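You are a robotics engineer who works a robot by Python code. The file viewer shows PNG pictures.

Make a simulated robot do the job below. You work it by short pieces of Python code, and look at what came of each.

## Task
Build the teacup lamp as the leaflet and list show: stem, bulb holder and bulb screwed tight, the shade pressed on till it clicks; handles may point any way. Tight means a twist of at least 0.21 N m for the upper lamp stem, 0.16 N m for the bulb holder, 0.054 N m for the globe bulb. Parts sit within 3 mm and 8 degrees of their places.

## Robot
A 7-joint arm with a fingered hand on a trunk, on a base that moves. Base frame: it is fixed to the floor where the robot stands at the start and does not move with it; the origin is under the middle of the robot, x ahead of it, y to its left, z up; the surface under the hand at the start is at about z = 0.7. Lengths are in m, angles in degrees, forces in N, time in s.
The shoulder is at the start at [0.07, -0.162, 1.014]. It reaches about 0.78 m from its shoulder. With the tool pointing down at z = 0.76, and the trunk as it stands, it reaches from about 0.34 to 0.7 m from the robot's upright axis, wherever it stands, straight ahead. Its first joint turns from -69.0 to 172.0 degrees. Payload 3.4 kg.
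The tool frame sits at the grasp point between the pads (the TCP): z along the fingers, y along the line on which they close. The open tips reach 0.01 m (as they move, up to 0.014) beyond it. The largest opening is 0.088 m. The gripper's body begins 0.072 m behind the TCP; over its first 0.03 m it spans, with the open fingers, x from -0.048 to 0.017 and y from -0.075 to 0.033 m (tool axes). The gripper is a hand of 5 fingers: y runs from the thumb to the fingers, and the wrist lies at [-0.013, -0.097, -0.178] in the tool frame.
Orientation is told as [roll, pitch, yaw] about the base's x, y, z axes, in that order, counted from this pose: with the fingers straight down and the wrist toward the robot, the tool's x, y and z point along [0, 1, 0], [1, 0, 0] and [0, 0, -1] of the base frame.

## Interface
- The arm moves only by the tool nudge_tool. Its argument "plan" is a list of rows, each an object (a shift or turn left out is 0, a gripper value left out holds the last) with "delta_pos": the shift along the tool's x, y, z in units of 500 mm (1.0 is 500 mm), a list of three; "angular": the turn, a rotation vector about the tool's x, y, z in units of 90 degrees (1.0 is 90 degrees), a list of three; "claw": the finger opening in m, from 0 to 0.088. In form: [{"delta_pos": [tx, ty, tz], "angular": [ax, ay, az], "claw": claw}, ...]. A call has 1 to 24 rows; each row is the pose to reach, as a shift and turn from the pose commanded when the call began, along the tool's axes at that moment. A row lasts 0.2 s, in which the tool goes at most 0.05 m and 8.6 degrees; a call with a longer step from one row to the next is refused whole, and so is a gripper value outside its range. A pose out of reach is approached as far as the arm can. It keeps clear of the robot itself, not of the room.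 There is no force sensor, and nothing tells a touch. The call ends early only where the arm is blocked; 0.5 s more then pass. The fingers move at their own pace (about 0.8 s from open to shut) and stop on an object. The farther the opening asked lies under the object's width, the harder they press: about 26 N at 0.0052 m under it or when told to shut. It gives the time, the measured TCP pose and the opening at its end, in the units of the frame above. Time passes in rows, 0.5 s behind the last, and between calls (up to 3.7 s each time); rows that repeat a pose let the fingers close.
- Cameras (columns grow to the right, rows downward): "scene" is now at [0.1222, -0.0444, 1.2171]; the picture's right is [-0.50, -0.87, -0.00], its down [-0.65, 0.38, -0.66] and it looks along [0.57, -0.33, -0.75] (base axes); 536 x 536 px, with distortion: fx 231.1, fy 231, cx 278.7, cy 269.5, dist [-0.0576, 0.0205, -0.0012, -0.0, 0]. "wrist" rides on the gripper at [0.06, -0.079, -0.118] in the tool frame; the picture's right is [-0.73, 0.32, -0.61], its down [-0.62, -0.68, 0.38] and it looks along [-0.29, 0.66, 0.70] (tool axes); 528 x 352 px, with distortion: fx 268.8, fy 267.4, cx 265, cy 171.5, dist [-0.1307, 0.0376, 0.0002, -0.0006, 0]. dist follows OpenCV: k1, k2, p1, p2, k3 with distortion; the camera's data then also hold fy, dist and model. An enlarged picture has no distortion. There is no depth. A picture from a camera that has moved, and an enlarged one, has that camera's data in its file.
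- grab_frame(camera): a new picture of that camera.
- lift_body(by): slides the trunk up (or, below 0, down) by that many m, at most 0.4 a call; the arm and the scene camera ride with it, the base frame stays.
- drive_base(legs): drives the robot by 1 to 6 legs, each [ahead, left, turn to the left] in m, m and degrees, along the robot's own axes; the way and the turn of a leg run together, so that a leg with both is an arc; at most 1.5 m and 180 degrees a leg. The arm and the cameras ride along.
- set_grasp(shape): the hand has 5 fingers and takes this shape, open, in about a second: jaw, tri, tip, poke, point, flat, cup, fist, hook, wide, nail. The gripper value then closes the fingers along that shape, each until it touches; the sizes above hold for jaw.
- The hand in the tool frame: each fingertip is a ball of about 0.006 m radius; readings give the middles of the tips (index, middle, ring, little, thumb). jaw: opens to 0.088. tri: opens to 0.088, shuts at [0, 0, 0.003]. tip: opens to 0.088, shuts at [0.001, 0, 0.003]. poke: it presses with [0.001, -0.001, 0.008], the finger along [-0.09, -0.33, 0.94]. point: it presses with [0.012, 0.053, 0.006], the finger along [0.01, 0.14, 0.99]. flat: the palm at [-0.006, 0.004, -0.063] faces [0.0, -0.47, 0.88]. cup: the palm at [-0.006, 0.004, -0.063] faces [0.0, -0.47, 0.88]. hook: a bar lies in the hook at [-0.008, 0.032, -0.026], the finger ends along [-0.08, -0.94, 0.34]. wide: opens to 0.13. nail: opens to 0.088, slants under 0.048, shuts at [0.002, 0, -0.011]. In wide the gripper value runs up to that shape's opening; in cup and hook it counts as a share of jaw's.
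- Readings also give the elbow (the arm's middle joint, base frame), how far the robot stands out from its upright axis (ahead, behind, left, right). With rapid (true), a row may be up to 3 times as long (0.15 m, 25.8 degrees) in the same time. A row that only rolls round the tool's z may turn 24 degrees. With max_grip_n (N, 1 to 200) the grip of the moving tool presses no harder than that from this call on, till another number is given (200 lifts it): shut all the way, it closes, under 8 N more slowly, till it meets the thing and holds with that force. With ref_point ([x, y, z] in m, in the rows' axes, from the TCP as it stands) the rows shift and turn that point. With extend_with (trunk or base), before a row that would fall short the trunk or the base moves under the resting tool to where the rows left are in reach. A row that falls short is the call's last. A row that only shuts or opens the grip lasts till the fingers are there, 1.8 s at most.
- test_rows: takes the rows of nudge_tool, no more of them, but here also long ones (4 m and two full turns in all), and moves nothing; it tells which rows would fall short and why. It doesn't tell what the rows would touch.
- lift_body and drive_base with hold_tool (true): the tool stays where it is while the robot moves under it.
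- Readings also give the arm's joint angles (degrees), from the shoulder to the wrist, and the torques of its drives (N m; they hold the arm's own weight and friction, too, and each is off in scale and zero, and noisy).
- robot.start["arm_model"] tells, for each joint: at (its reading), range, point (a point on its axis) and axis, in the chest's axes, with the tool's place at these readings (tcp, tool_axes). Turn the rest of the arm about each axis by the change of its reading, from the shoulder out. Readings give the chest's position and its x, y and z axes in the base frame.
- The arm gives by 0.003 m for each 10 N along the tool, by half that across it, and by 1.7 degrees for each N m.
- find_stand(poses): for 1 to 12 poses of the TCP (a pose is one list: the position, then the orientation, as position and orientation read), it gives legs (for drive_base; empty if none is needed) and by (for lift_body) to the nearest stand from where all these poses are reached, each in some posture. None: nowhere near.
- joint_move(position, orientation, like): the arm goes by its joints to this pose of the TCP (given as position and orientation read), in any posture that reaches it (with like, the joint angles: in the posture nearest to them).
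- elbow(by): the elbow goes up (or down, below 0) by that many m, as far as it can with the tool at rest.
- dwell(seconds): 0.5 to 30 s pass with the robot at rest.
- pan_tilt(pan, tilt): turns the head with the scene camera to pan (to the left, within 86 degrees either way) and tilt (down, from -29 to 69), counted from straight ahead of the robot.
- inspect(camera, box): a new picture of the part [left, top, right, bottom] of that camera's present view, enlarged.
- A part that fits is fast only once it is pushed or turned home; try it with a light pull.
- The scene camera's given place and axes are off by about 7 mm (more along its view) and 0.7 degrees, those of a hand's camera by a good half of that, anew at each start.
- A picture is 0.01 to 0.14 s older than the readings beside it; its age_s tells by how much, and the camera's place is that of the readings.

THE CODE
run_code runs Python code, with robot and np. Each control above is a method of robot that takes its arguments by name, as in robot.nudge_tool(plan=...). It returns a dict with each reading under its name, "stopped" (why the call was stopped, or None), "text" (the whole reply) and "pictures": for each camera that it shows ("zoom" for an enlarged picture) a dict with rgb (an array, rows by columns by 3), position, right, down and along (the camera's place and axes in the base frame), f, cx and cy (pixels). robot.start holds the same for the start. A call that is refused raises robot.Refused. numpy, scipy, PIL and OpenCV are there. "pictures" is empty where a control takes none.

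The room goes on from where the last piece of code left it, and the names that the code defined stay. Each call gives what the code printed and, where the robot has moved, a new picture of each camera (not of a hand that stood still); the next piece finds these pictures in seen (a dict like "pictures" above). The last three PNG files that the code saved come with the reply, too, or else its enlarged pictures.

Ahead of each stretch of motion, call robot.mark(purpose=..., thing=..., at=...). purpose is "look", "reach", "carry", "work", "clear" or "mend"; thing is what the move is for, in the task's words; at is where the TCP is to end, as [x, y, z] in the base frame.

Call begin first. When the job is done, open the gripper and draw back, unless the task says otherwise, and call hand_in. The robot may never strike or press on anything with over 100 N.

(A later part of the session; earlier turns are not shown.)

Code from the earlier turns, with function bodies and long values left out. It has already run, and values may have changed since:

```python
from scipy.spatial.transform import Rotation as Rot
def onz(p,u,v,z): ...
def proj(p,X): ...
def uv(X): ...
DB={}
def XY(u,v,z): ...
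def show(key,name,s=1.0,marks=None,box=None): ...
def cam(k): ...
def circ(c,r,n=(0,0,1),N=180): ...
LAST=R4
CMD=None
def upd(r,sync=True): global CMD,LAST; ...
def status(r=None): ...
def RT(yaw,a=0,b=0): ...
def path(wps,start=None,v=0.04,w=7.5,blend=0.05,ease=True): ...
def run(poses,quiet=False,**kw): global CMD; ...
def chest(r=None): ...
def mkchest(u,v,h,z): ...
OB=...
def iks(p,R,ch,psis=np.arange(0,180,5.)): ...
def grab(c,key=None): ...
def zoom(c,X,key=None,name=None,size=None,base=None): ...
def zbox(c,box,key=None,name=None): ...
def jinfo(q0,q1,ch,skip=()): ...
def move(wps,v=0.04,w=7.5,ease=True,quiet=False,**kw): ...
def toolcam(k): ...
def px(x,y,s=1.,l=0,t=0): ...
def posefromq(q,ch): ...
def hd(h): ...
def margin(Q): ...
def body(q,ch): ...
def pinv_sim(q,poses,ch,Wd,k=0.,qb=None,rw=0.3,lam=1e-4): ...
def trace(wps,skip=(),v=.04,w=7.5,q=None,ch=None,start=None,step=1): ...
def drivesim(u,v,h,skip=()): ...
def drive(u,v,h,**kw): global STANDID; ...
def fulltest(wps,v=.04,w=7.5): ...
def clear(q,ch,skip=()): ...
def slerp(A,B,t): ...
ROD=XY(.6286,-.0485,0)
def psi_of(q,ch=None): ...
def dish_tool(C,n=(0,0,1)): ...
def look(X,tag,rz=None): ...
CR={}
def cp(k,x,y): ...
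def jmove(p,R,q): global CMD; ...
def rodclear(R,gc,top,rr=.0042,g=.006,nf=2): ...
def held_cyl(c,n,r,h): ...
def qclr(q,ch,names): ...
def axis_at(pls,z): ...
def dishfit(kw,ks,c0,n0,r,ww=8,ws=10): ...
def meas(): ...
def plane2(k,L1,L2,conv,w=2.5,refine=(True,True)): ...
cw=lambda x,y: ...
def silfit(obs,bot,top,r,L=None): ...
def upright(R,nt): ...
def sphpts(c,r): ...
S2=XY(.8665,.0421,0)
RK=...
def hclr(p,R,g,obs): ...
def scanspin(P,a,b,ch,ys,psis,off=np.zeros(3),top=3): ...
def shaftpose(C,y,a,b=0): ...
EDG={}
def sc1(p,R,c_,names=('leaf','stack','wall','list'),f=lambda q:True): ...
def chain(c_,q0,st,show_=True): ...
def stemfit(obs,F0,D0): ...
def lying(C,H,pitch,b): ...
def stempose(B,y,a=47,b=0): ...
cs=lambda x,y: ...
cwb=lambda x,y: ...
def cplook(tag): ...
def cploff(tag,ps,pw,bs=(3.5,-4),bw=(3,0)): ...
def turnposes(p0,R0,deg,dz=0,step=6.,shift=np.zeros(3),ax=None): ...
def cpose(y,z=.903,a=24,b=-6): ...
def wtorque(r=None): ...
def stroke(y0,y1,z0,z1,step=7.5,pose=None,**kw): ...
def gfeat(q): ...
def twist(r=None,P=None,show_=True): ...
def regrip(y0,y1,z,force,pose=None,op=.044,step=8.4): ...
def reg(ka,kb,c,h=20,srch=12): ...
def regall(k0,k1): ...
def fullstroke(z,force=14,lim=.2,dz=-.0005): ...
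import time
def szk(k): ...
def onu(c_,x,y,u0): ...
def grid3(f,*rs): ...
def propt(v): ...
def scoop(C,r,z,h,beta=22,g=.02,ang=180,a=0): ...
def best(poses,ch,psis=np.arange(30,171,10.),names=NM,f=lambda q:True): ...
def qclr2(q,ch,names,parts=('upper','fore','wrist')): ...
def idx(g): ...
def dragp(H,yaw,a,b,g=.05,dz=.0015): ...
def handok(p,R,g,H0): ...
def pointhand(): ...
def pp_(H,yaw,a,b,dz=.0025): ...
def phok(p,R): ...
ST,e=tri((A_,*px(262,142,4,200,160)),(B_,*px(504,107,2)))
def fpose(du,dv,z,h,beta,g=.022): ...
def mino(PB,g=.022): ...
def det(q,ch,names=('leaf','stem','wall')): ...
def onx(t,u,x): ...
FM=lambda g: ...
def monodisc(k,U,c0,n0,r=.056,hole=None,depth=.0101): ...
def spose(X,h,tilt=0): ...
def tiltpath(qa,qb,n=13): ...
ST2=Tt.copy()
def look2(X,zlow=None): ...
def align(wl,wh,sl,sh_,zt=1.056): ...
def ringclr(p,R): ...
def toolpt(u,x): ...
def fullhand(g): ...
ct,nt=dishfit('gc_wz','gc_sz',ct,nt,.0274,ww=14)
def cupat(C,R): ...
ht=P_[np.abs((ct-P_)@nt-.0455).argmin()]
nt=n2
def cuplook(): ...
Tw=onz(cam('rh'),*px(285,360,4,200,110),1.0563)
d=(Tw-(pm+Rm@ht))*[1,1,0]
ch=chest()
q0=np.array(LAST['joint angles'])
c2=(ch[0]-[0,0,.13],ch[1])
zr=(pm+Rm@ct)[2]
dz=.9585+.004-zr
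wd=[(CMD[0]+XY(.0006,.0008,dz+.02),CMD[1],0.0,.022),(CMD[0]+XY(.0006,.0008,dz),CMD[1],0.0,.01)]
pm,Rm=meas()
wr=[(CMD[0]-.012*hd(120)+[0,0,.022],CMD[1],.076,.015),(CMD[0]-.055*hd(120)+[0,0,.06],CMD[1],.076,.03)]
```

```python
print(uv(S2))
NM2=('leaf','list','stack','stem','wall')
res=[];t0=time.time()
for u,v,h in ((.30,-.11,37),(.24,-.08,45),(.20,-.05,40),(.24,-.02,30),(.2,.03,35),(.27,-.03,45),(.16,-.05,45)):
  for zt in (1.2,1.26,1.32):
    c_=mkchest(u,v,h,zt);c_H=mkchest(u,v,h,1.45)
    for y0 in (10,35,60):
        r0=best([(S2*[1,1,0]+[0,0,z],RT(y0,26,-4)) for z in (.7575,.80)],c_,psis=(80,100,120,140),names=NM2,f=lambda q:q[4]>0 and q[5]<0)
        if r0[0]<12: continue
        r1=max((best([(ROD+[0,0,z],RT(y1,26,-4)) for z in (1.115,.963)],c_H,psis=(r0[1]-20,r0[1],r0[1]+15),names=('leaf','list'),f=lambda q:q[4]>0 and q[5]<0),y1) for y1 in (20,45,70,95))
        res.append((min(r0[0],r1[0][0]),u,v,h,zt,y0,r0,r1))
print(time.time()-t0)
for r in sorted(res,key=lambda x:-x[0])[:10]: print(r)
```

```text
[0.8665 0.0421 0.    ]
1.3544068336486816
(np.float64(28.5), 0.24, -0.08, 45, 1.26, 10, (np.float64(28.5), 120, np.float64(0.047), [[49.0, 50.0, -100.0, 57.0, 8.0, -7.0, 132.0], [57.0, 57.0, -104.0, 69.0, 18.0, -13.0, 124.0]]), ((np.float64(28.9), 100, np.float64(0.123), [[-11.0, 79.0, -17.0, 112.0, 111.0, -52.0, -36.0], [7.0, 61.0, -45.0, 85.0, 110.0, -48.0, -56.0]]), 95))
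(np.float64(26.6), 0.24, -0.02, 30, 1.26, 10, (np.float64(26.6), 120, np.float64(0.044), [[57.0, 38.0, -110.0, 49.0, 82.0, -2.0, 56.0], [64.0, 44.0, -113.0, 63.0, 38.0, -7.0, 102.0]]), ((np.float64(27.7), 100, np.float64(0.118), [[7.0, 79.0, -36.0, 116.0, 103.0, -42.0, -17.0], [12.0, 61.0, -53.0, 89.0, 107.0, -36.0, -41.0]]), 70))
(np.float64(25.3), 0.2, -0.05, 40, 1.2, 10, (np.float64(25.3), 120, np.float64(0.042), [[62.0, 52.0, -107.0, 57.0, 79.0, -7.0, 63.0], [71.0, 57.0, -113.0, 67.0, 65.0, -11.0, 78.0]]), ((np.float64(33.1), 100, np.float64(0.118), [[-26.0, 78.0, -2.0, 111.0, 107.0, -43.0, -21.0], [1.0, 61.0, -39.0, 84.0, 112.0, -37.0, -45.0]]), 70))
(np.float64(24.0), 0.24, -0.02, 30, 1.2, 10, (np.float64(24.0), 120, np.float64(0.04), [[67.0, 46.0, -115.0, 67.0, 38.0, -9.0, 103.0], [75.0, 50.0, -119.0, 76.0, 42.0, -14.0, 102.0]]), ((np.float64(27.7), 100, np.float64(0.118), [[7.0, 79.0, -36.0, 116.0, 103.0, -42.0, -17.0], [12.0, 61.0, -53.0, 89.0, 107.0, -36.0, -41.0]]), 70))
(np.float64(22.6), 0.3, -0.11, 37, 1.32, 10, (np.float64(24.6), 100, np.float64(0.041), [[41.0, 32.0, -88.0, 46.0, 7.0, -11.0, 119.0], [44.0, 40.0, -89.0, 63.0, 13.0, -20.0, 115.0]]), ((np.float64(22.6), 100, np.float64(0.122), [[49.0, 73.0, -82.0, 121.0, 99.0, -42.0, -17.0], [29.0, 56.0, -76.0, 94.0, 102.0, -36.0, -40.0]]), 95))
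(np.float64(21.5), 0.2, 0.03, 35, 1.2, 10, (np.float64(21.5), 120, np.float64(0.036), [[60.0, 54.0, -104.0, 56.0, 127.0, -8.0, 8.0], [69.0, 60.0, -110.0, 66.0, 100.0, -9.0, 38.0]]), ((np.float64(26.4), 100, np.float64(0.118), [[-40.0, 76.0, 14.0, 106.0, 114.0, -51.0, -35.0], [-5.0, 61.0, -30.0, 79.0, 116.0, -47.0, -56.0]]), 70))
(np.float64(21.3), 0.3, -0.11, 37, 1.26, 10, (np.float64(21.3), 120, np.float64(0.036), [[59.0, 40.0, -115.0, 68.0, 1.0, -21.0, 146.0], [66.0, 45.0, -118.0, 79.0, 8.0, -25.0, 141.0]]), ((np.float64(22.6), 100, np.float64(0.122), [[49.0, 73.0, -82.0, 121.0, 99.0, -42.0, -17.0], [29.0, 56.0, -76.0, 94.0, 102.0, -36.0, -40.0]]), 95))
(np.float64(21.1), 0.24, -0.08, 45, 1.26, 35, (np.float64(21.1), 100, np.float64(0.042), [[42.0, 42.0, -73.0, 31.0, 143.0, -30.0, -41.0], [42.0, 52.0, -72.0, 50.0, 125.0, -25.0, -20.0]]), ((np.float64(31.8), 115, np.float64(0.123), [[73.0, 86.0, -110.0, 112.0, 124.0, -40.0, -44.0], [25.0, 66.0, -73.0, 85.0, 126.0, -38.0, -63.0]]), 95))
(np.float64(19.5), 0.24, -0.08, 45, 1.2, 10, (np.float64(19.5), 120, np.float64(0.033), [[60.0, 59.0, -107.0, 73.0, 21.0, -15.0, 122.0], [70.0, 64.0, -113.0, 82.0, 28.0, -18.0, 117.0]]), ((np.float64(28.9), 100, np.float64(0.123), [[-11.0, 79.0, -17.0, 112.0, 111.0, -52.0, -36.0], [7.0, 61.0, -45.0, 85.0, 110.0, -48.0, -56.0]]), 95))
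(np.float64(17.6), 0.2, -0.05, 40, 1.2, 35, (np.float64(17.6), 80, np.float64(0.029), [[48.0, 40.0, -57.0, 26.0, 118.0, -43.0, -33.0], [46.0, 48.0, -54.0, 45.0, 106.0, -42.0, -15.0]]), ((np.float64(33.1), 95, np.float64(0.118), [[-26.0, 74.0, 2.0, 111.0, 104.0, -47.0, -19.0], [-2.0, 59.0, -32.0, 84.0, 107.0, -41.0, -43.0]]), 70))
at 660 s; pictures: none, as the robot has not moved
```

```python
for a in (14,18,22,26): print(a,[(b,rodclear(RT(0,a,b),np.array([0,0,.003]),.095,g=.018)) for b in (0,-6)])
res=[];t0=time.time();gs=S2*[1,1,0]+[0,0,.7575]
for u,v,h,zt in ((.24,-.08,45,1.26),(.24,-.02,30,1.26),(.27,-.05,45,1.28),(.30,-.11,37,1.30)):
    c_=mkchest(u,v,h,zt);c_H=mkchest(u,v,h,1.45);up=np.array([0,0,1.45-zt])
    for y0 in (30,45,60):
      for y1 in (60,85):
        R0_,R1_=RT(y0,22,-4),RT(y1,22,-4)
        pa=path([(gs,R0_),(gs+[0,0,.04],R0_)],start=(gs+[0,0,.05],R0_),v=.03,ease=False)
        pb_=path([(XY(.76,0,1.09),slerp(R0_,R1_,.5)),(ROD+[0,0,1.125],R1_),(ROD+[0,0,.963],R1_)],start=(gs+[0,0,.04]+up,R0_),v=.045,ease=False)
        for psi,q,m in iks(gs+[0,0,.05],R0_,c_,(90,105,120)):
            if q[1]>85 or m<10 or q[5]>0: continue
            Qa=pinv_sim(q,pa,c_,None);Qb=pinv_sim(Qa[-1],pb_,c_H,None);Q=np.vstack([Qa,Qb])
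            if np.linalg.norm(posefromq(Qa[1],c_)[0]-pa[1][0])>.002: continue
            res.append((round(margin(Q)),round(min(qclr(x,c_,NM2) for x in Qa),3),round(min(body(x,c_H) for x in Qb[::3]),3),Q[:,1].max().round(),np.abs(Q[:,5]).min().round(),np.abs(np.diff(Q,axis=0)).max().round(),(u,v,h,zt),y0,y1,psi,q.round(),Q[-1].round()))
print(time.time()-t0)
for r in sorted(res,key=lambda x:-min(x[0],600*x[1],300*x[2],100-x[3],2*x[4],50-x[5]))[:10]: print(r)
```

```text
14 [(0, {'flange': 0.03, 'fingers': 0.004, 'palm': -0.005, 'cam': 0.07}), (-6, {'flange': 0.024, 'fingers': 0.004, 'palm': -0.004, 'cam': 0.061})]
18 [(0, {'flange': 0.033, 'fingers': 0.004, 'palm': 0.0, 'cam': 0.068}), (-6, {'flange': 0.027, 'fingers': 0.006, 'palm': 0.002, 'cam': 0.06})]
22 [(0, {'flange': 0.036, 'fingers': 0.004, 'palm': 0.005, 'cam': 0.067}), (-6, {'flange': 0.03, 'fingers': 0.006, 'palm': 0.007, 'cam': 0.058})]
26 [(0, {'flange': 0.04, 'fingers': 0.004, 'palm': 0.01, 'cam': 0.066}), (-6, {'flange': 0.034, 'fingers': 0.005, 'palm': 0.012, 'cam': 0.058})]
4.150839805603027
(31, np.float64(0.046), np.float64(0.219), np.float64(79.0), np.float64(27.0), np.float64(15.0), (0.24, -0.02, 30, 1.26), 30, 85, 90, array([ 49.,  43., -74.,  52., 100., -27.,  -3.]), array([ 30.,  62., -76.,  87., 115., -37., -55.]))
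(31, np.float64(0.048), np.float64(0.219), np.float64(79.0), np.float64(21.0), np.float64(15.0), (0.24, -0.02, 30, 1.26), 30, 85, 105, array([ 57.,  43., -93.,  52., 119., -21.,  -8.]), array([ 43.,  62., -95.,  87., 126., -31., -61.]))
(18, np.float64(0.042), np.float64(0.146), np.float64(76.0), np.float64(18.0), np.float64(18.0), (0.3, -0.11, 37, 1.3), 45, 85, 90, array([ 44.,  39., -74.,  52., 105., -25., -14.]), array([ 38.,  60., -93., 101.,  90., -18., -19.]))
(16, np.float64(0.034), np.float64(0.146), np.float64(76.0), np.float64(14.0), np.float64(19.0), (0.3, -0.11, 37, 1.3), 30, 85, 90, array([ 42.,  42., -74.,  63.,  64., -20.,  39.]), array([ 36.,  60., -90., 101.,  89., -20., -19.]))
(15, np.float64(0.049), np.float64(0.219), np.float64(77.0), np.float64(16.0), np.float64(15.0), (0.24, -0.02, 30, 1.26), 30, 85, 120, array([  65.,   42., -112.,   52.,  147.,  -15.,  -24.]), array([  56.,   60., -114.,   87.,  143.,  -25.,  -72.]))
(20, np.float64(0.046), np.float64(0.187), np.float64(86.0), np.float64(12.0), np.float64(17.0), (0.24, -0.02, 30, 1.26), 30, 60, 90, array([ 49.,  43., -74.,  52., 100., -27.,  -3.]), array([ 30.,  67., -85.,  97., 105., -12., -26.]))
(20, np.float64(0.048), np.float64(0.187), np.float64(86.0), np.float64(6.0), np.float64(19.0), (0.24, -0.02, 30, 1.26), 30, 60, 105, array([ 57.,  43., -93.,  52., 119., -21.,  -8.]), array([ 39.,  67., -96.,  97., 115.,  -8., -33.]))
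(26, np.float64(0.037), np.float64(0.208), np.float64(90.0), np.float64(24.0), np.float64(13.0), (0.24, -0.08, 45, 1.26), 30, 85, 90, array([ 35.,  54., -58.,  61.,  87., -25.,  13.]), array([ 11.,  68., -60.,  92., 115., -28., -50.]))
(26, np.float64(0.041), np.float64(0.208), np.float64(90.0), np.float64(17.0), np.float64(14.0), (0.24, -0.08, 45, 1.26), 30, 85, 105, array([ 46.,  56., -80.,  61., 101., -17.,  12.]), array([ 25.,  70., -79.,  92., 127., -22., -58.]))
(20, np.float64(0.046), np.float64(0.208), np.float64(90.0), np.float64(11.0), np.float64(14.0), (0.24, -0.08, 45, 1.26), 30, 85, 120, array([  59.,   56., -104.,   61.,  128.,  -10.,   -3.]), array([ 40.,  70., -99.,  92., 144., -18., -70.]))
at 660 s; pictures: none, as the robot has not moved
```

```python
SD=(.24,-.02,30)
robot.mark(purpose='reach',thing='short brass sleeve',at=[float(x) for x in gs])
c,l=drivesim(*SD);assert c>.03 and l>.03
drive(*SD)
ch=chest();q0=np.array(LAST['joint angles']);Rs=RT(30,22,-4);cL=(np.r_[ch[0][:2],1.265],ch[1]);dzT=ch[0][2]-1.265
wp=[(gs+[0,0,.045+dzT],Rs,.036)]
Q=trace(wp,step=2);print(psi_of(Q[-1]))
Qa=pinv_sim(Q[-1],path([(gs,Rs)],start=(gs+[0,0,.045],Rs),v=.015),cL,None)
for q in Qa[::2]: print(q.round(),sorted((float(x[0]),k,x[1]) for k,x in clear(q,cL,('sl',)).items())[:3])
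```

```text
drive clearance (0.033, 'stem', 'tips') legs 0.142
t 662.5 stop None pos [ 0.7745 -0.2698  1.0033] uv [0.8201 0.0013 1.0033] ori [39.9, 8.0, 9.7] grip 0.0772 tri
  q [26.4, 42.4, -33.6, 57.1, 99.4, -45.4, -11.1] tq [8.8, 7.92, 3.12, 2.5, 0.43, 0.18, 0.01] elbow uv [ 0.5865 -0.237   1.245 ] base [0.2169, -0.1004, 10.4] chest z 1.4504
  meas-cmd mm [0. 0. 0.] deg [0. 0. 0.]
  base uv [ 0.2382 -0.0225  0.    ] 29.700000000000003
[0.824 0.005 1.002] [ 28.  42. -35.  56.  98. -45. -11.] [(0.095, 'wall', 'palm2'), (0.127, 'gsau', 'tips')]
[0.851 0.029 0.993] [ 35.  38. -41.  53.  86. -40.  -7.] [(0.072, 'wall', 'palm2'), (0.147, 'gsau', 'tips')]
[0.866 0.042 0.988] [ 38.  35. -45.  49.  79. -38.  -5.] [(0.059, 'wall', 'palm2'), (0.143, 'stem', 'fore')]
65.0
[ 38.  34. -44.  48.  80. -38.  -6.] [(0.05, 'leaf', 'fore'), (0.058, 'stem', 'fore'), (0.059, 'wall', 'palm2')]
[ 39.  29. -42.  36.  85. -36. -18.] [(0.04, 'stem', 'fore'), (0.043, 'gcup', 'fore'), (0.043, 'stack', 'fore')]
[ 41.  25. -39.  26.  89. -36. -28.] [(0.022, 'stem', 'fore'), (0.032, 'gcup', 'fore'), (0.032, 'stack', 'fore')]
at 662 s; pictures: scene, wrist
```

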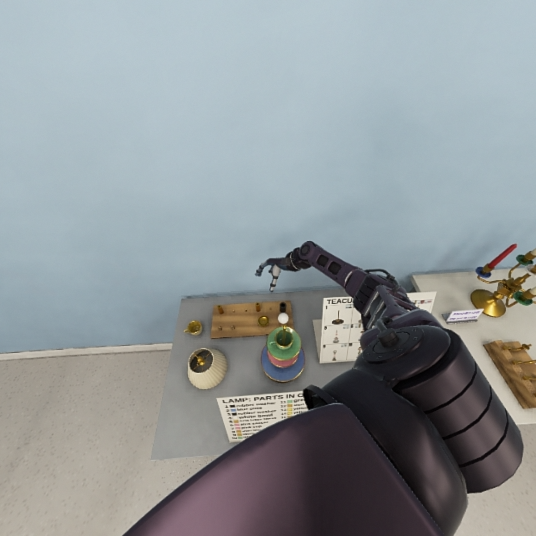

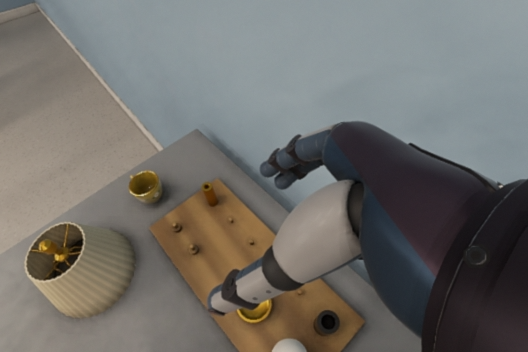

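```python
pre=gs+[0,0,.045+dzT]
qp=[q for psi,q,m in iks(pre,Rs,ch,(100,)) if q[1]<85 and q[5]<0][0];print(qp.round())
Qa=pinv_sim(qp,path([(gs,Rs)],start=(gs+[0,0,.045],Rs),v=.015),cL,None)
for q in Qa[::2]: print(q.round(),sorted((float(x[0]),k,x[1]) for k,x in clear(q,cL,('sl',)).items())[:3])
run([(CMD[0]+(pre-CMD[0])*s,slerp(CMD[1],Rs,s),.036) for s in (.1,.25,.35)],quiet=True)
ji=jinfo(np.array(LAST['joint angles']),qp,chest());print(ji);assert ji[3][0]>.04
jmove(pre,Rs,qp)
upd(robot.lift_body(by=-dzT));status()
look(S2*[1,1,0]+[0,0,.765],'s')
X=S2*[1,1,0]+[0,0,.7655]
show('s_wz','a.png',1.5,marks=proj(cam('s_wz'),circ(X,.0095,N=12)));show('s_sz','b.png',1.5,marks=proj(cam('s_sz'),X))
```

```text
[ 54.  41. -87.  49. 114. -22.  -9.]
[ 53.  40. -86.  48. 115. -23. -10.] [(0.057, 'leaf', 'fore'), (0.059, 'wall', 'palm2'), (0.066, 'bulb', 'tips')]
[ 49.  34. -79.  37. 120. -26. -22.] [(0.05, 'stem', 'fore'), (0.054, 'leaf', 'fore'), (0.06, 'wall', 'palm2')]
[ 48.  29. -73.  26. 123. -29. -32.] [(0.028, 'stem', 'upper'), (0.044, 'gcup', 'fore'), (0.044, 'stack', 'fore')]
(np.float64(0.023), np.float64(0.989), np.float64(0.064), (0.059, 'wall', 'palm2'))
t 665.2 stop None pos [ 0.8318 -0.2468  0.9873] uv [0.8666 0.042  0.9873] ori [22.3, 4.0, 10.8] grip 0.036 tri
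  q [53.9, 40.1, -87.1, 48.2, 115.6, -22.6, -9.7] tq [10.91, 3.72, 3.29, 0.2, 0.13, 0.28, -0.02] elbow uv [ 0.6433 -0.1865  1.3028] base [0.217, -0.1004, 10.4] chest z 1.4514
  meas-cmd mm [ 0.1 -0.1 -0.6] deg [0.29 0.06 0.08]
t 668.0 stop None pos [ 0.8334 -0.2468  0.8033] uv [0.8681 0.0425 0.8033] ori [22.2, 3.9, 10.9] grip 0.036 tri
  q [54.3, 40.3, -87.9, 48.5, 116.0, -22.5, -9.6] tq [10.74, 3.83, 3.25, 0.24, 0.25, 0.25, -0.04] elbow uv [ 0.6458 -0.1849  1.1179] base [0.217, -0.1004, 10.4] chest z 1.2638
  meas-cmd mm [0. 0. 0.] deg [0. 0. 0.]
at 668 s; pictures: scene, wrist, a.png, b.png
```

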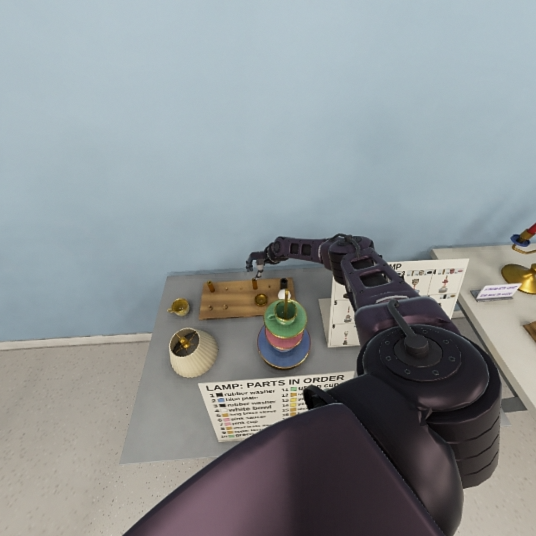

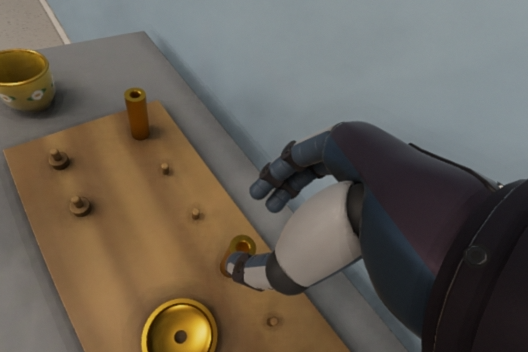

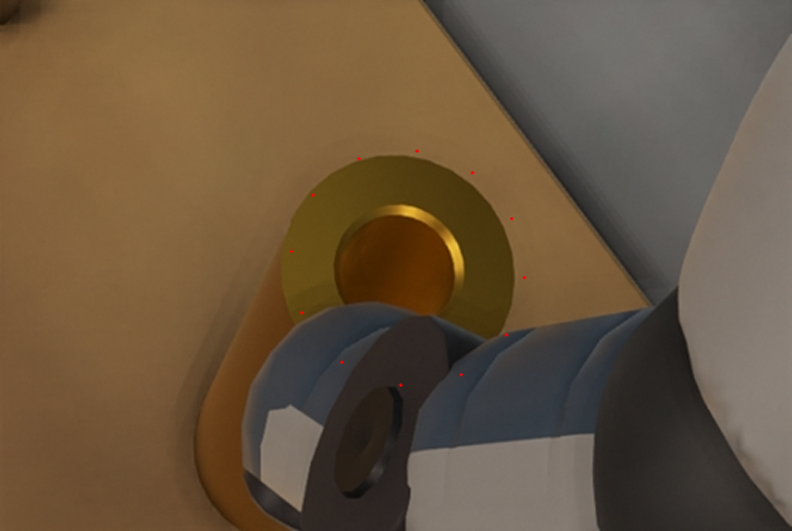

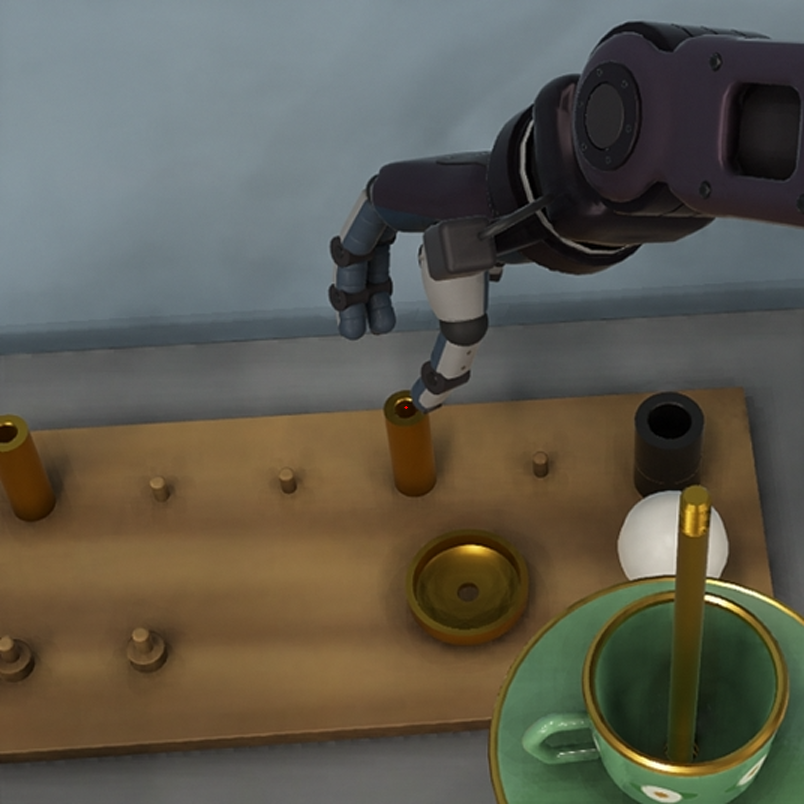

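```python
Sx=onz(cam('s_wz'),*px(398,272,1.5),.7655);print(uv(Sx))
ch=chest();q0=np.array(LAST['joint angles']);c2=(ch[0]-[0,0,.03],ch[1]);w=sorted((float(x[0]),k,x[1]) for k,x in clear(q0,c2,('sl',)).items())[:3];print(w);assert w[0][0]>.03
upd(robot.lift_body(by=-.028))
GSl=np.array([0,0,.003]);gs=Sx+[0,0,-.0105]-Rs@GSl
move([(gs+[0,0,.008],Rs,None,.008),(gs,Rs,None,.006)])
print(np.array(LAST['fingertips'])[[0,1,4]])
look(Sx,'s');show('s_wz','a.png',1.5,marks=np.vstack([proj(cam('s_wz'),circ(Sx,.0095,N=12)),proj(toolcam('s_wz'),GSl)]));show('s_sz','b.png',1.5)
pm,Rm=meas();print('grip point - sleeve axis',uv(pm+Rm@GSl-Sx)*1000)
```

```text
[0.8654 0.0421 0.7655]
[(0.042, 'leaf', 'fore'), (0.061, 'wall', 'palm2'), (0.064, 'bulb', 'wrist')]
t 670.7 stop None pos [ 0.8313 -0.2468  0.7568] uv [0.8662 0.0418 0.7568] ori [21.7, 4.0, 10.4] grip 0.036 tri
  q [52.0, 37.8, -85.7, 44.3, 117.1, -22.3, -13.1] tq [11.73, 4.65, 2.41, 0.56, 0.13, 0.39, -0.03] elbow uv [ 0.6417 -0.1757  1.0752] base [0.217, -0.1004, 10.4] chest z 1.2369
  meas-cmd mm [ 0.2  0.6 -1. ] deg [-0.29 -0.05 -0.28]
[[ 0.0072  0.0231  0.0025]
 [-0.007   0.0231  0.0031]
 [ 0.0003 -0.0245  0.0019]]
grip point - sleeve axis [  0.0324   0.6152 -11.4806]
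at 671 s; pictures: scene, wrist, a.png, b.png
```

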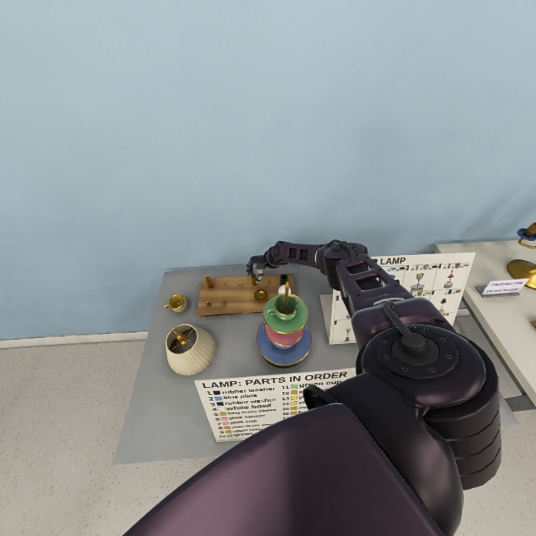

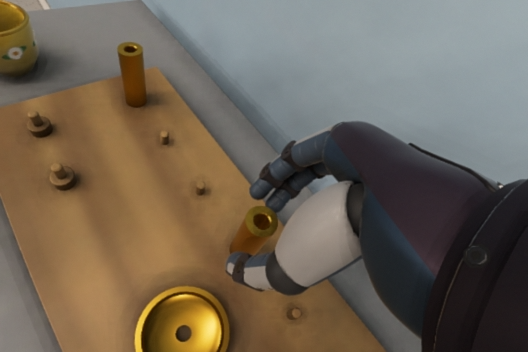

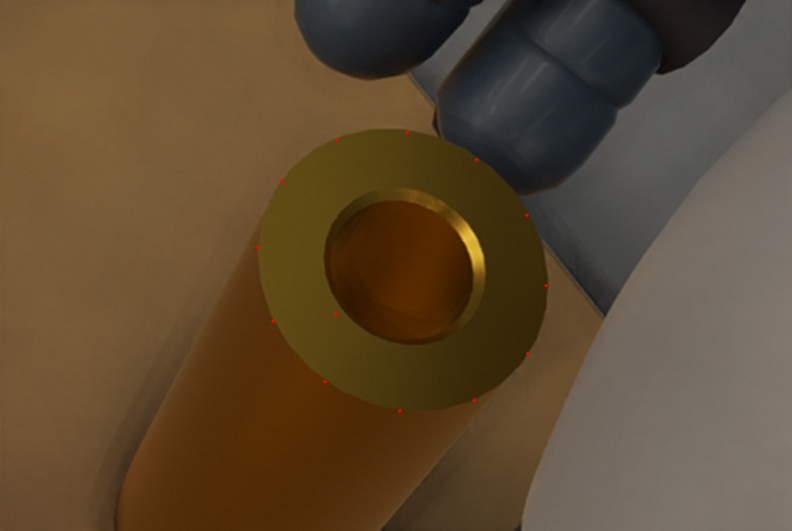

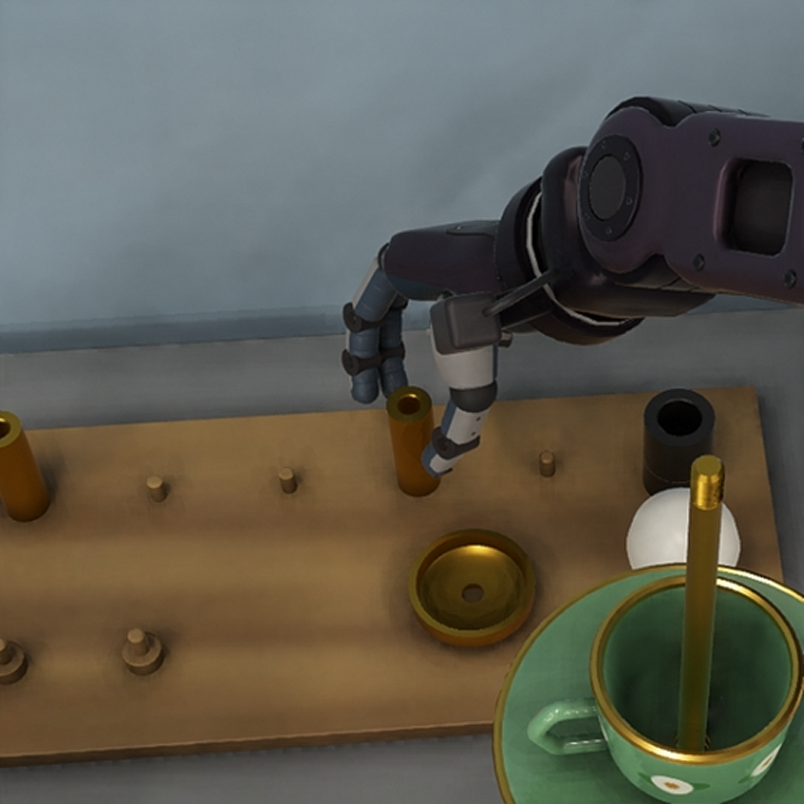

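```python
run([(CMD[0],CMD[1],0.0)],max_grip_n=7);print(np.array(LAST['fingertips'])[[0,1,4]])
robot.mark(purpose='carry',thing='short brass sleeve',at=[float(x) for x in ROD+[0,0,.962]])
top_t,n_t=dish_tool(Sx)
move([(CMD[0]+[0,0,.012],Rs,0.0,.006),(CMD[0]+[0,0,.035],Rs,0.0,.012)]);print(np.array(LAST['fingertips'])[[0,1,4]])
def sleevelook(tag='s',size=150):
    pm,Rm=meas();T,B=pm+Rm@top_t,pm+Rm@(top_t-.056*n_t)
    grab('wrist',tag+'_w');grab('scene',tag+'_s');zoom('wrist',(T+B)/2,tag+'_wz',base=DB[tag+'_w'],size=size);zoom('scene',B,tag+'_sz',base=DB[tag+'_s'],size=89)
    n=Rm@n_t
    show(tag+'_wz','a.png',2,marks=proj(cam(tag+'_wz'),np.vstack([circ(T,.0095,n,N=12),circ(B,.0095,n,N=12)])))
    u=proj(cam(tag+'_sz'),B);l,t=int(u[0])-80,int(u[1])-120;CR[tag+'_sz']=(4,l,t)
    show(tag+'_sz','b.png',4,box=(l,t,l+160,t+230),marks=proj(cam(tag+'_sz'),np.vstack([circ(T,.0095,n,N=8),circ(B,.0095,n,N=8)])))
sleevelook()
```

```text
t 672.3 stop None pos [ 0.8316 -0.247   0.7569] uv [0.8665 0.0417 0.7569] ori [21.7, 4.0, 10.3] grip 0.0145 tri
  q [52.0, 37.8, -85.7, 44.3, 117.2, -22.3, -13.1] tq [11.01, 3.88, 2.88, 0.5, 0.18, 0.29, 0.0] elbow uv [ 0.6417 -0.1757  1.0752] base [0.217, -0.1004, 10.4] chest z 1.2369
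  meas-cmd mm [ 0.5  0.4 -0.9] deg [-0.29 -0.05 -0.38]
[[ 0.0068  0.0104  0.0023]
 [-0.0074  0.0114  0.0026]
 [ 0.0006 -0.0145  0.0019]]
t 674.0 stop None pos [ 0.8304 -0.2462  0.7929] uv [0.8651 0.0421 0.7929] ori [21.7, 4.0, 10.3] grip 0.0152 tri
  q [58.4, 43.5, -93.8, 55.5, 110.0, -20.1, 1.3] tq [11.44, 3.5, 3.8, -0.08, 0.26, 0.35, -0.06] elbow uv [ 0.6549 -0.1949  1.107 ] base [0.217, -0.1004, 10.4] chest z 1.2369
  meas-cmd mm [-0.7  1.2  0.1] deg [-0.29 -0.05 -0.38]
[[ 0.007   0.0091  0.0026]
 [-0.0074  0.0114  0.0026]
 [ 0.0006 -0.0145  0.0019]]
at 674 s; pictures: scene, wrist, a.png, b.png
```

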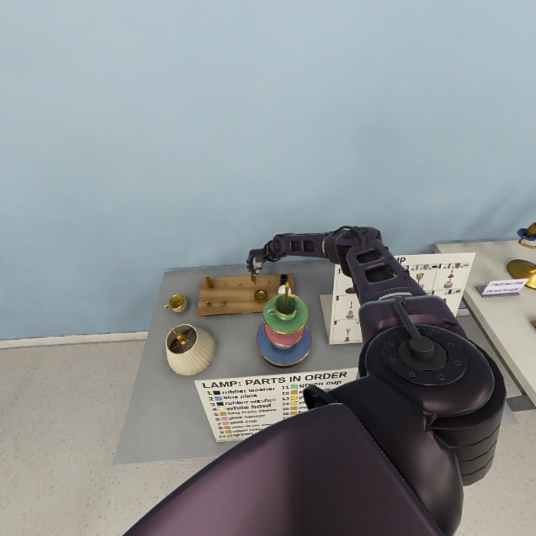

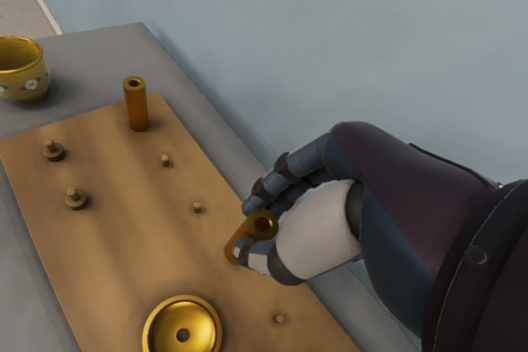

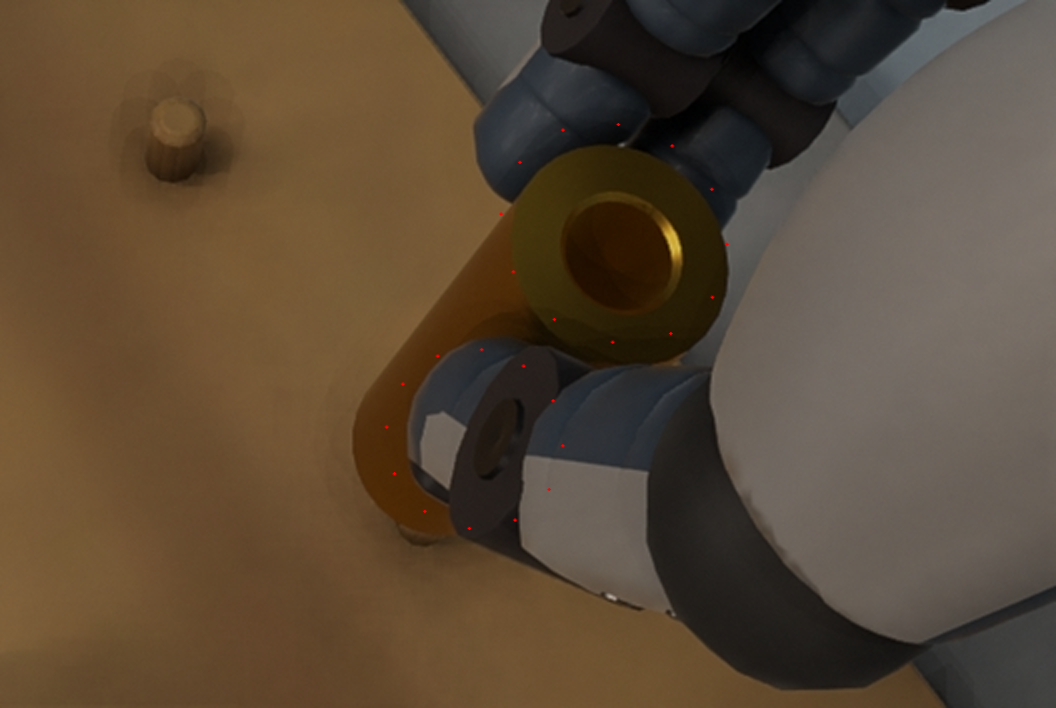

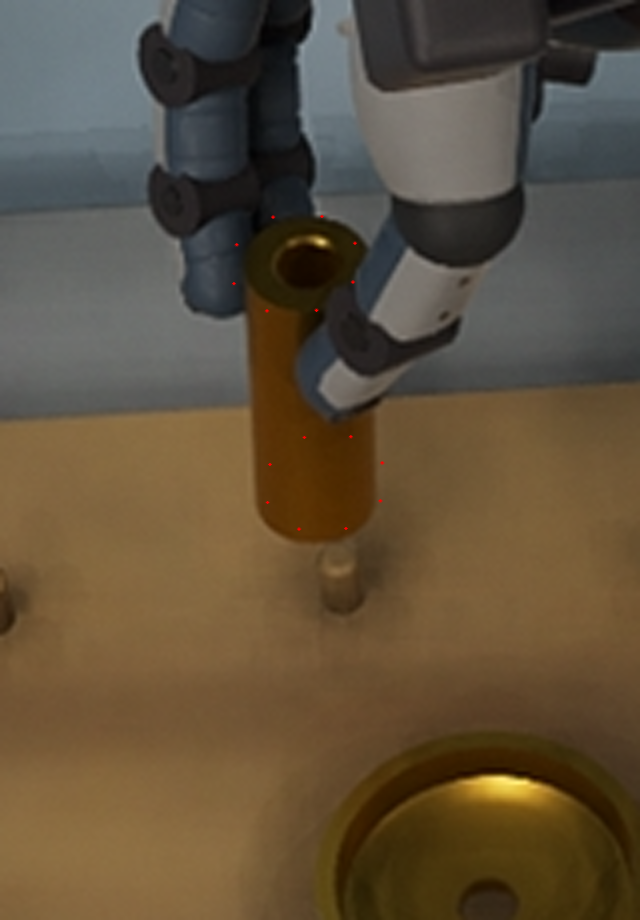

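```python
W_=lambda L:[cw(*p) for p in L];S_=lambda L,k='s_sz':[cp(k,*p) for p in L]
pm,Rm=meas()
b,t=silfit([('s_wz',W_([(480,245),(420,325),(375,385)]),W_([(353,440),(362,485),(395,522),(430,536)]),W_([(513,240),(540,178),(600,147),(660,160),(712,210),(728,275),(705,335),(580,355),(530,305)])),
 ('s_sz',S_([(248,320),(256,490),(373,420),(376,495)]),S_([(262,515),(290,538),(320,542),(355,532),(373,510)]),S_([(245,265),(265,228),(305,214),(345,222),(270,302),(305,311)]))],pm+Rm@(top_t-.056*n_t),pm+Rm@top_t,.0095,.056)
top_t,n_t=Rm.T@(t-pm),Rm.T@(t-b)/np.linalg.norm(t-b);bot_t=top_t-.056*n_t;print(top_t,n_t)
HELD=held_cyl(top_t,n_t,.0095,.056)
upd(robot.lift_body(by=1.45-LAST['chest position'][2]))
R1=upright(RT(85,22,-4),n_t);print(rodclear(R1,top_t,.088,g=.015),[round(x,1) for x in np.degrees(Rot.from_matrix(RT(85,22,-4).T@R1).as_rotvec())])
slv=lambda z,R=R1,X=ST:(X*[1,1,0]+[0,0,z]-R@bot_t,R,0.0)
wp=[(XY(.77,.01,1.085),slerp(CMD[1],R1,.5),0.0),(slv(1.085)[0]+XY(.04,.015,0),slerp(CMD[1],R1,.9),0.0),slv(1.068)]
Q=trace(wp,step=2);Q2=pinv_sim(Q[-1],path([slv(.9145)],start=wp[-1][:2]),chest(),None);print(Q2[-1].round(),margin(Q2));print(fulltest(wp))
```

```text
bot [0.8602 0.0436 0.7476] top [0.8623 0.04   0.8034] L 0.0560 tilt deg [ 2.1 -3.7] rms 0.24
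[ 0.0034 -0.0042 -0.0097] [ 0.299  -0.0685 -0.9518]
{'flange': 0.022, 'fingers': 0.003, 'palm': 0.0, 'cam': 0.057} [np.float64(-0.2), np.float64(-4.5), np.float64(0.3)]
[0.84  0.033 1.026] [ 60.  50. -95.  66. 109. -22.  -1.] [(0.082, 'wall', 'palm2'), (0.161, 'stem', 'cam')]
[0.79  0.017 1.068] [ 63.  59. -95.  83. 107. -28.  -9.] [(0.127, 'wall', 'palm2'), (0.148, 'gsau', 'held')]
[ 0.729 -0.006  1.103] [ 65.  68. -94.  98. 107. -34. -17.] [(0.096, 'stem', 'held'), (0.122, 'gcup', 'held')]
[ 0.662 -0.033  1.122] [ 66.  76. -95. 112. 105. -39. -24.] [(0.033, 'stem', 'held'), (0.118, 'gcup', 'held')]
[ 0.628 -0.045  1.113] [ 64.  79. -97. 117. 103. -38. -27.] [(0.013, 'stem', 'held'), (0.111, 'gcup', 'held')]
[ 44.  62. -96.  91. 117. -25. -54.] 28.003628028355834
every row is in reach
at 677 s; pictures: scene, wrist
```

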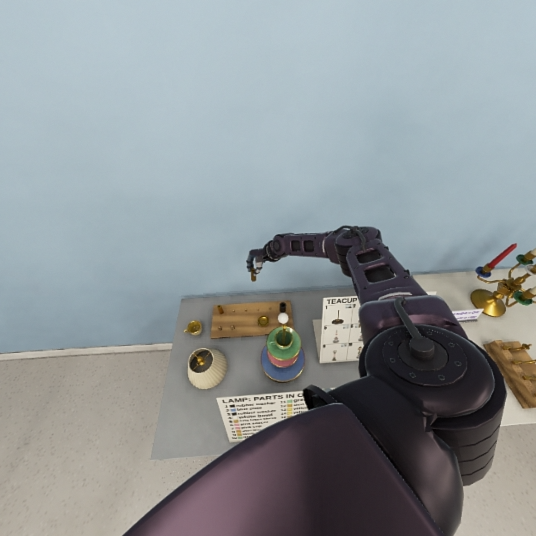

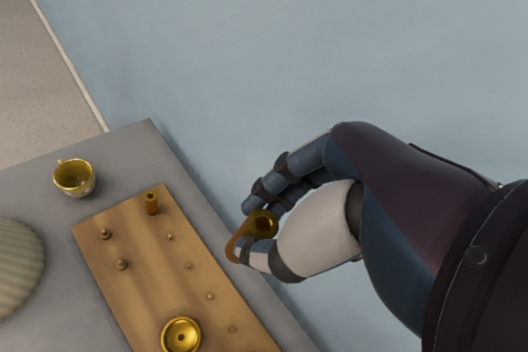

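```python
move(wp,v=.035)
sleevelook(size=190)
pm,Rm=meas();print('bot - ST',uv(pm+Rm@bot_t-ST)*1000)
```

```text
t 679.9 stop None pos [ 0.5785 -0.2525  1.1131] uv [ 0.6294 -0.0471  1.1131] ori [17.6, 3.8, 65.3] grip 0.0132 tri
  q [61.7, 78.6, -94.1, 117.2, 102.8, -38.4, -27.1] tq [5.87, 4.11, 4.21, 1.2, 0.44, 0.17, -0.01] elbow uv [ 0.5927 -0.3503  1.4067] base [0.217, -0.1004, 10.4] chest z 1.4507
  meas-cmd mm [ 0.4 -1.9 -0.4] deg [ 0.18  0.09 -0.1 ]
bot - ST [ 0.881  -1.5635 11.3722]
at 680 s; pictures: scene, wrist, a.png, b.png
```

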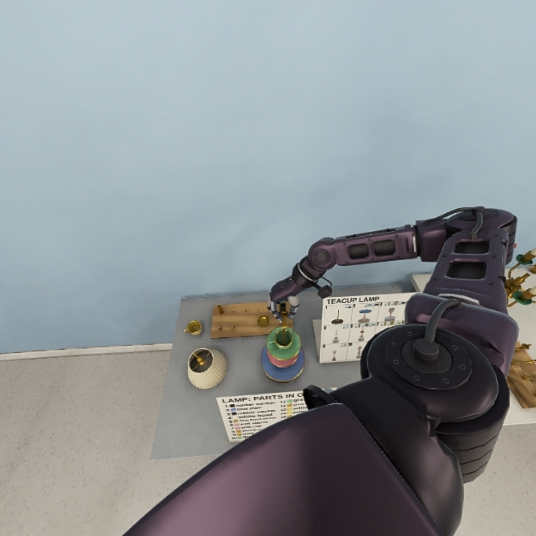

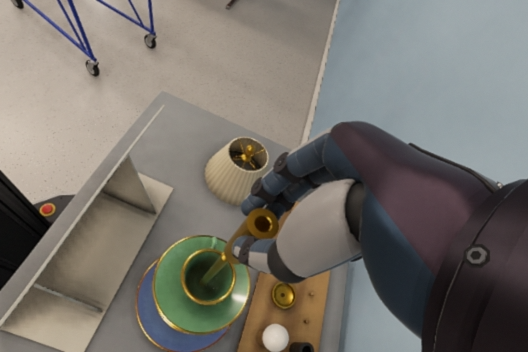

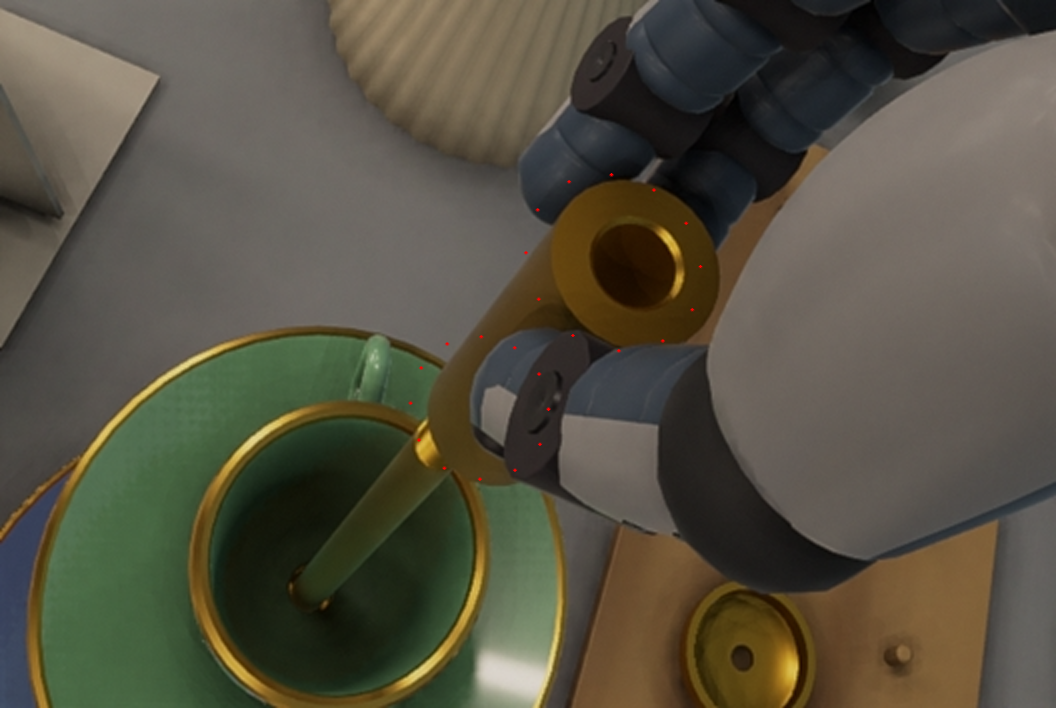

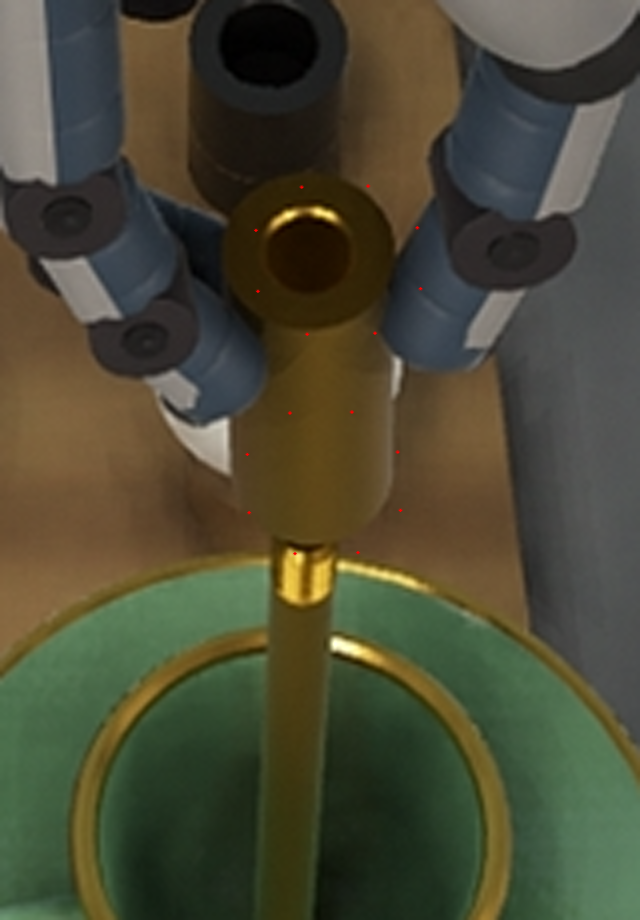

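```python
zbox('wrist',[190,205,290,292],'s_w2');show('s_w2','a.png',2)
u=proj(cam('s_sz'),ST);show('s_sz','b.png',6,box=(int(u[0])-50,int(u[1])-100,int(u[0])+50,int(u[1])+70));CR['s_sz']=(6,int(u[0])-50,int(u[1])-100)
```

```text
at 680 s; pictures: a.png, b.png
```

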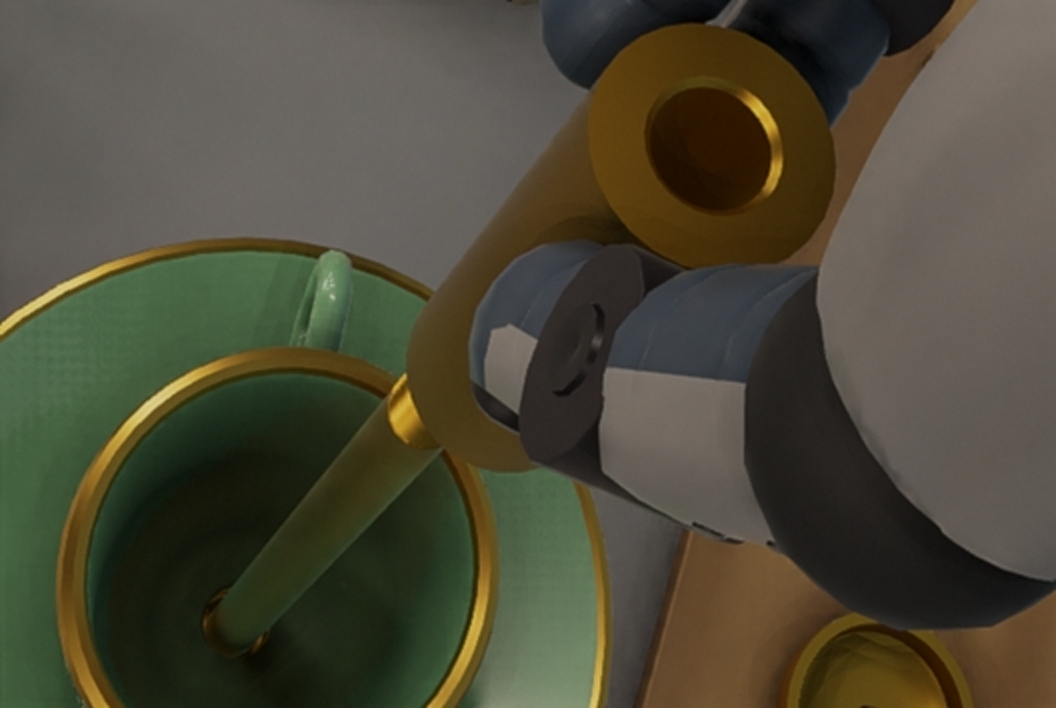

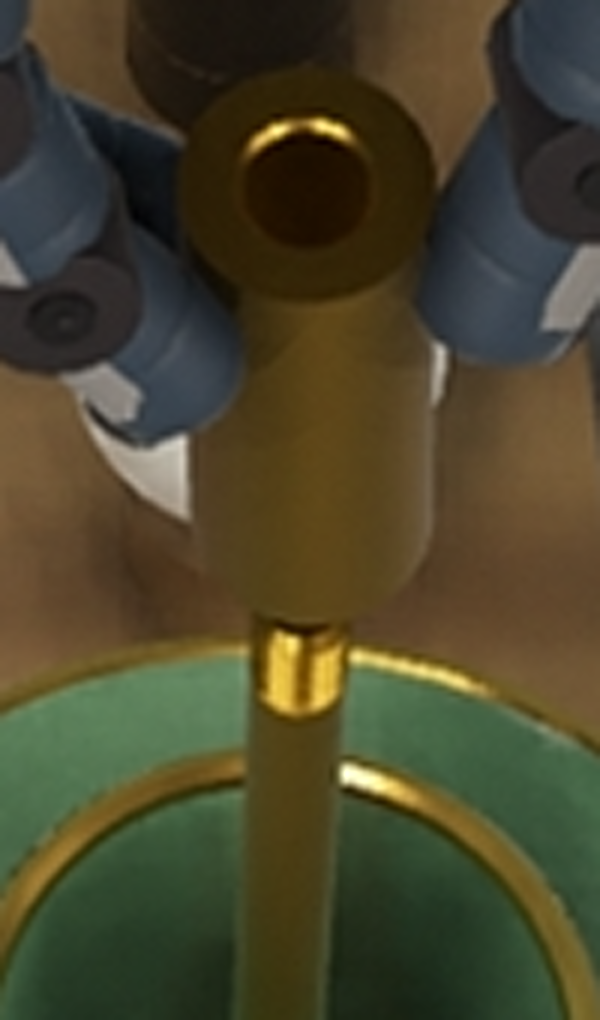

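```python
pm,Rm=meas();EDG.clear()
b,t=silfit([('s_w2',W_([(570,115),(500,208),(440,288)]),W_([(409,350),(411,395),(428,432),(462,462),(500,472)]),W_([(589,130),(605,68),(650,32),(705,23),(765,42),(815,95),(835,165),(818,225),(770,261),(700,266),(640,238),(602,185)])),
 ('s_sz',S_([(188,450),(190,510),(433,430),(434,500),(432,350)]),S_([(205,570),(245,608),(310,625),(375,608),(420,565)]),S_([(180,185),(215,102),(310,66),(400,100),(437,180),(400,268),(310,302),(220,270)]))],pm+Rm@bot_t,pm+Rm@top_t,.0095,.056)
pw=plane2('s_w2',[(380,408),(245,570)],[(432,460),(280,618)],cw);ps2=plane2('s_sz',[(250,720),(234,1000)],[(344,720),(329,1000)],lambda x,y:cp('s_sz',x,y))
A1=axis_at([pw,ps2],1.056);A0=axis_at([pw,ps2],.95);print('stem',uv(A1),uv(A0))
n=(t-b)/np.linalg.norm(t-b);print('bottom - stem mm',uv(b-A1)*1000)
top_t,n_t=Rm.T@(t-pm),Rm.T@n;bot_t=top_t-.056*n_t;print(top_t,n_t,np.array(LAST['fingertips'])[[0,1,4]])
```

```text
bot [ 0.6319 -0.0495  1.0639] top [ 0.632  -0.0479  1.1199] L 0.0560 tilt deg [0.1 1.6] rms 0.10
stem [ 0.6288 -0.0485  1.056 ] [ 0.6287 -0.0487  0.95  ]
bottom - stem mm [ 3.0527 -0.9467  7.9257]
[-0.0004 -0.001  -0.0072] [ 0.303  -0.0378 -0.9523] [[ 0.0073  0.0104  0.0031]
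 [-0.0076  0.0121  0.0023]
 [ 0.0001 -0.0135  0.0025]]
at 680 s; pictures: none, as the robot has not moved
```

```python
AX=A1.copy();err=pm-CMD[0]
R1=upright(CMD[1],n_t);tgt=AX*[1,1,0]+[0,0,1.0595]-R1@bot_t-err*[1,1,0]*.5
move([(tgt+[0,0,.002],R1,0.0,.004),(tgt,R1,0.0,.003)])
def sleevelook2():
    grab('scene','s_s');zbox('wrist',[190,205,290,292],'s_w2');zoom('scene',ST,'s_sz',base=DB['s_s'],size=89);pm,Rm=meas();T,B=pm+Rm@top_t,pm+Rm@bot_t;n=Rm@n_t
    show('s_w2','a.png',2,marks=proj(cam('s_w2'),np.vstack([circ(T,.0095,n,N=12),circ(B,.0095,n,N=12)])))
    u=proj(cam('s_sz'),ST);show('s_sz','b.png',6,box=(int(u[0])-50,int(u[1])-100,int(u[0])+50,int(u[1])+70),marks=proj(cam('s_sz'),np.vstack([circ(T,.0095,n,N=8),circ(B,.0095,n,N=8)])));CR['s_sz']=(6,int(u[0])-50,int(u[1])-100)
    print('bot - stem (kinematic)',uv(B-AX)*1000,np.array(LAST['fingertips'])[[0,1,4]])
sleevelook2()
```

```text
t 680.9 stop None pos [ 0.575  -0.2511  1.1099] uv [ 0.6257 -0.0469  1.1099] ori [17.7, 2.2, 65.5] grip 0.0138 tri
  q [60.3, 79.0, -94.3, 117.1, 104.6, -36.2, -30.2] tq [5.21, 5.43, 3.79, 1.31, 0.44, 0.33, -0.06] elbow uv [ 0.5899 -0.3517  1.406 ] base [0.217, -0.1004, 10.4] chest z 1.4507
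  meas-cmd mm [-0.2 -0.2  1.2] deg [-0.01  0.06  0.1 ]
bot - stem (kinematic) [-0.6662  0.6021  4.6797] [[ 0.0073  0.0104  0.0031]
 [-0.0076  0.0121  0.0023]
 [ 0.0001 -0.0135  0.0025]]
at 681 s; pictures: scene, wrist, a.png, b.png
```

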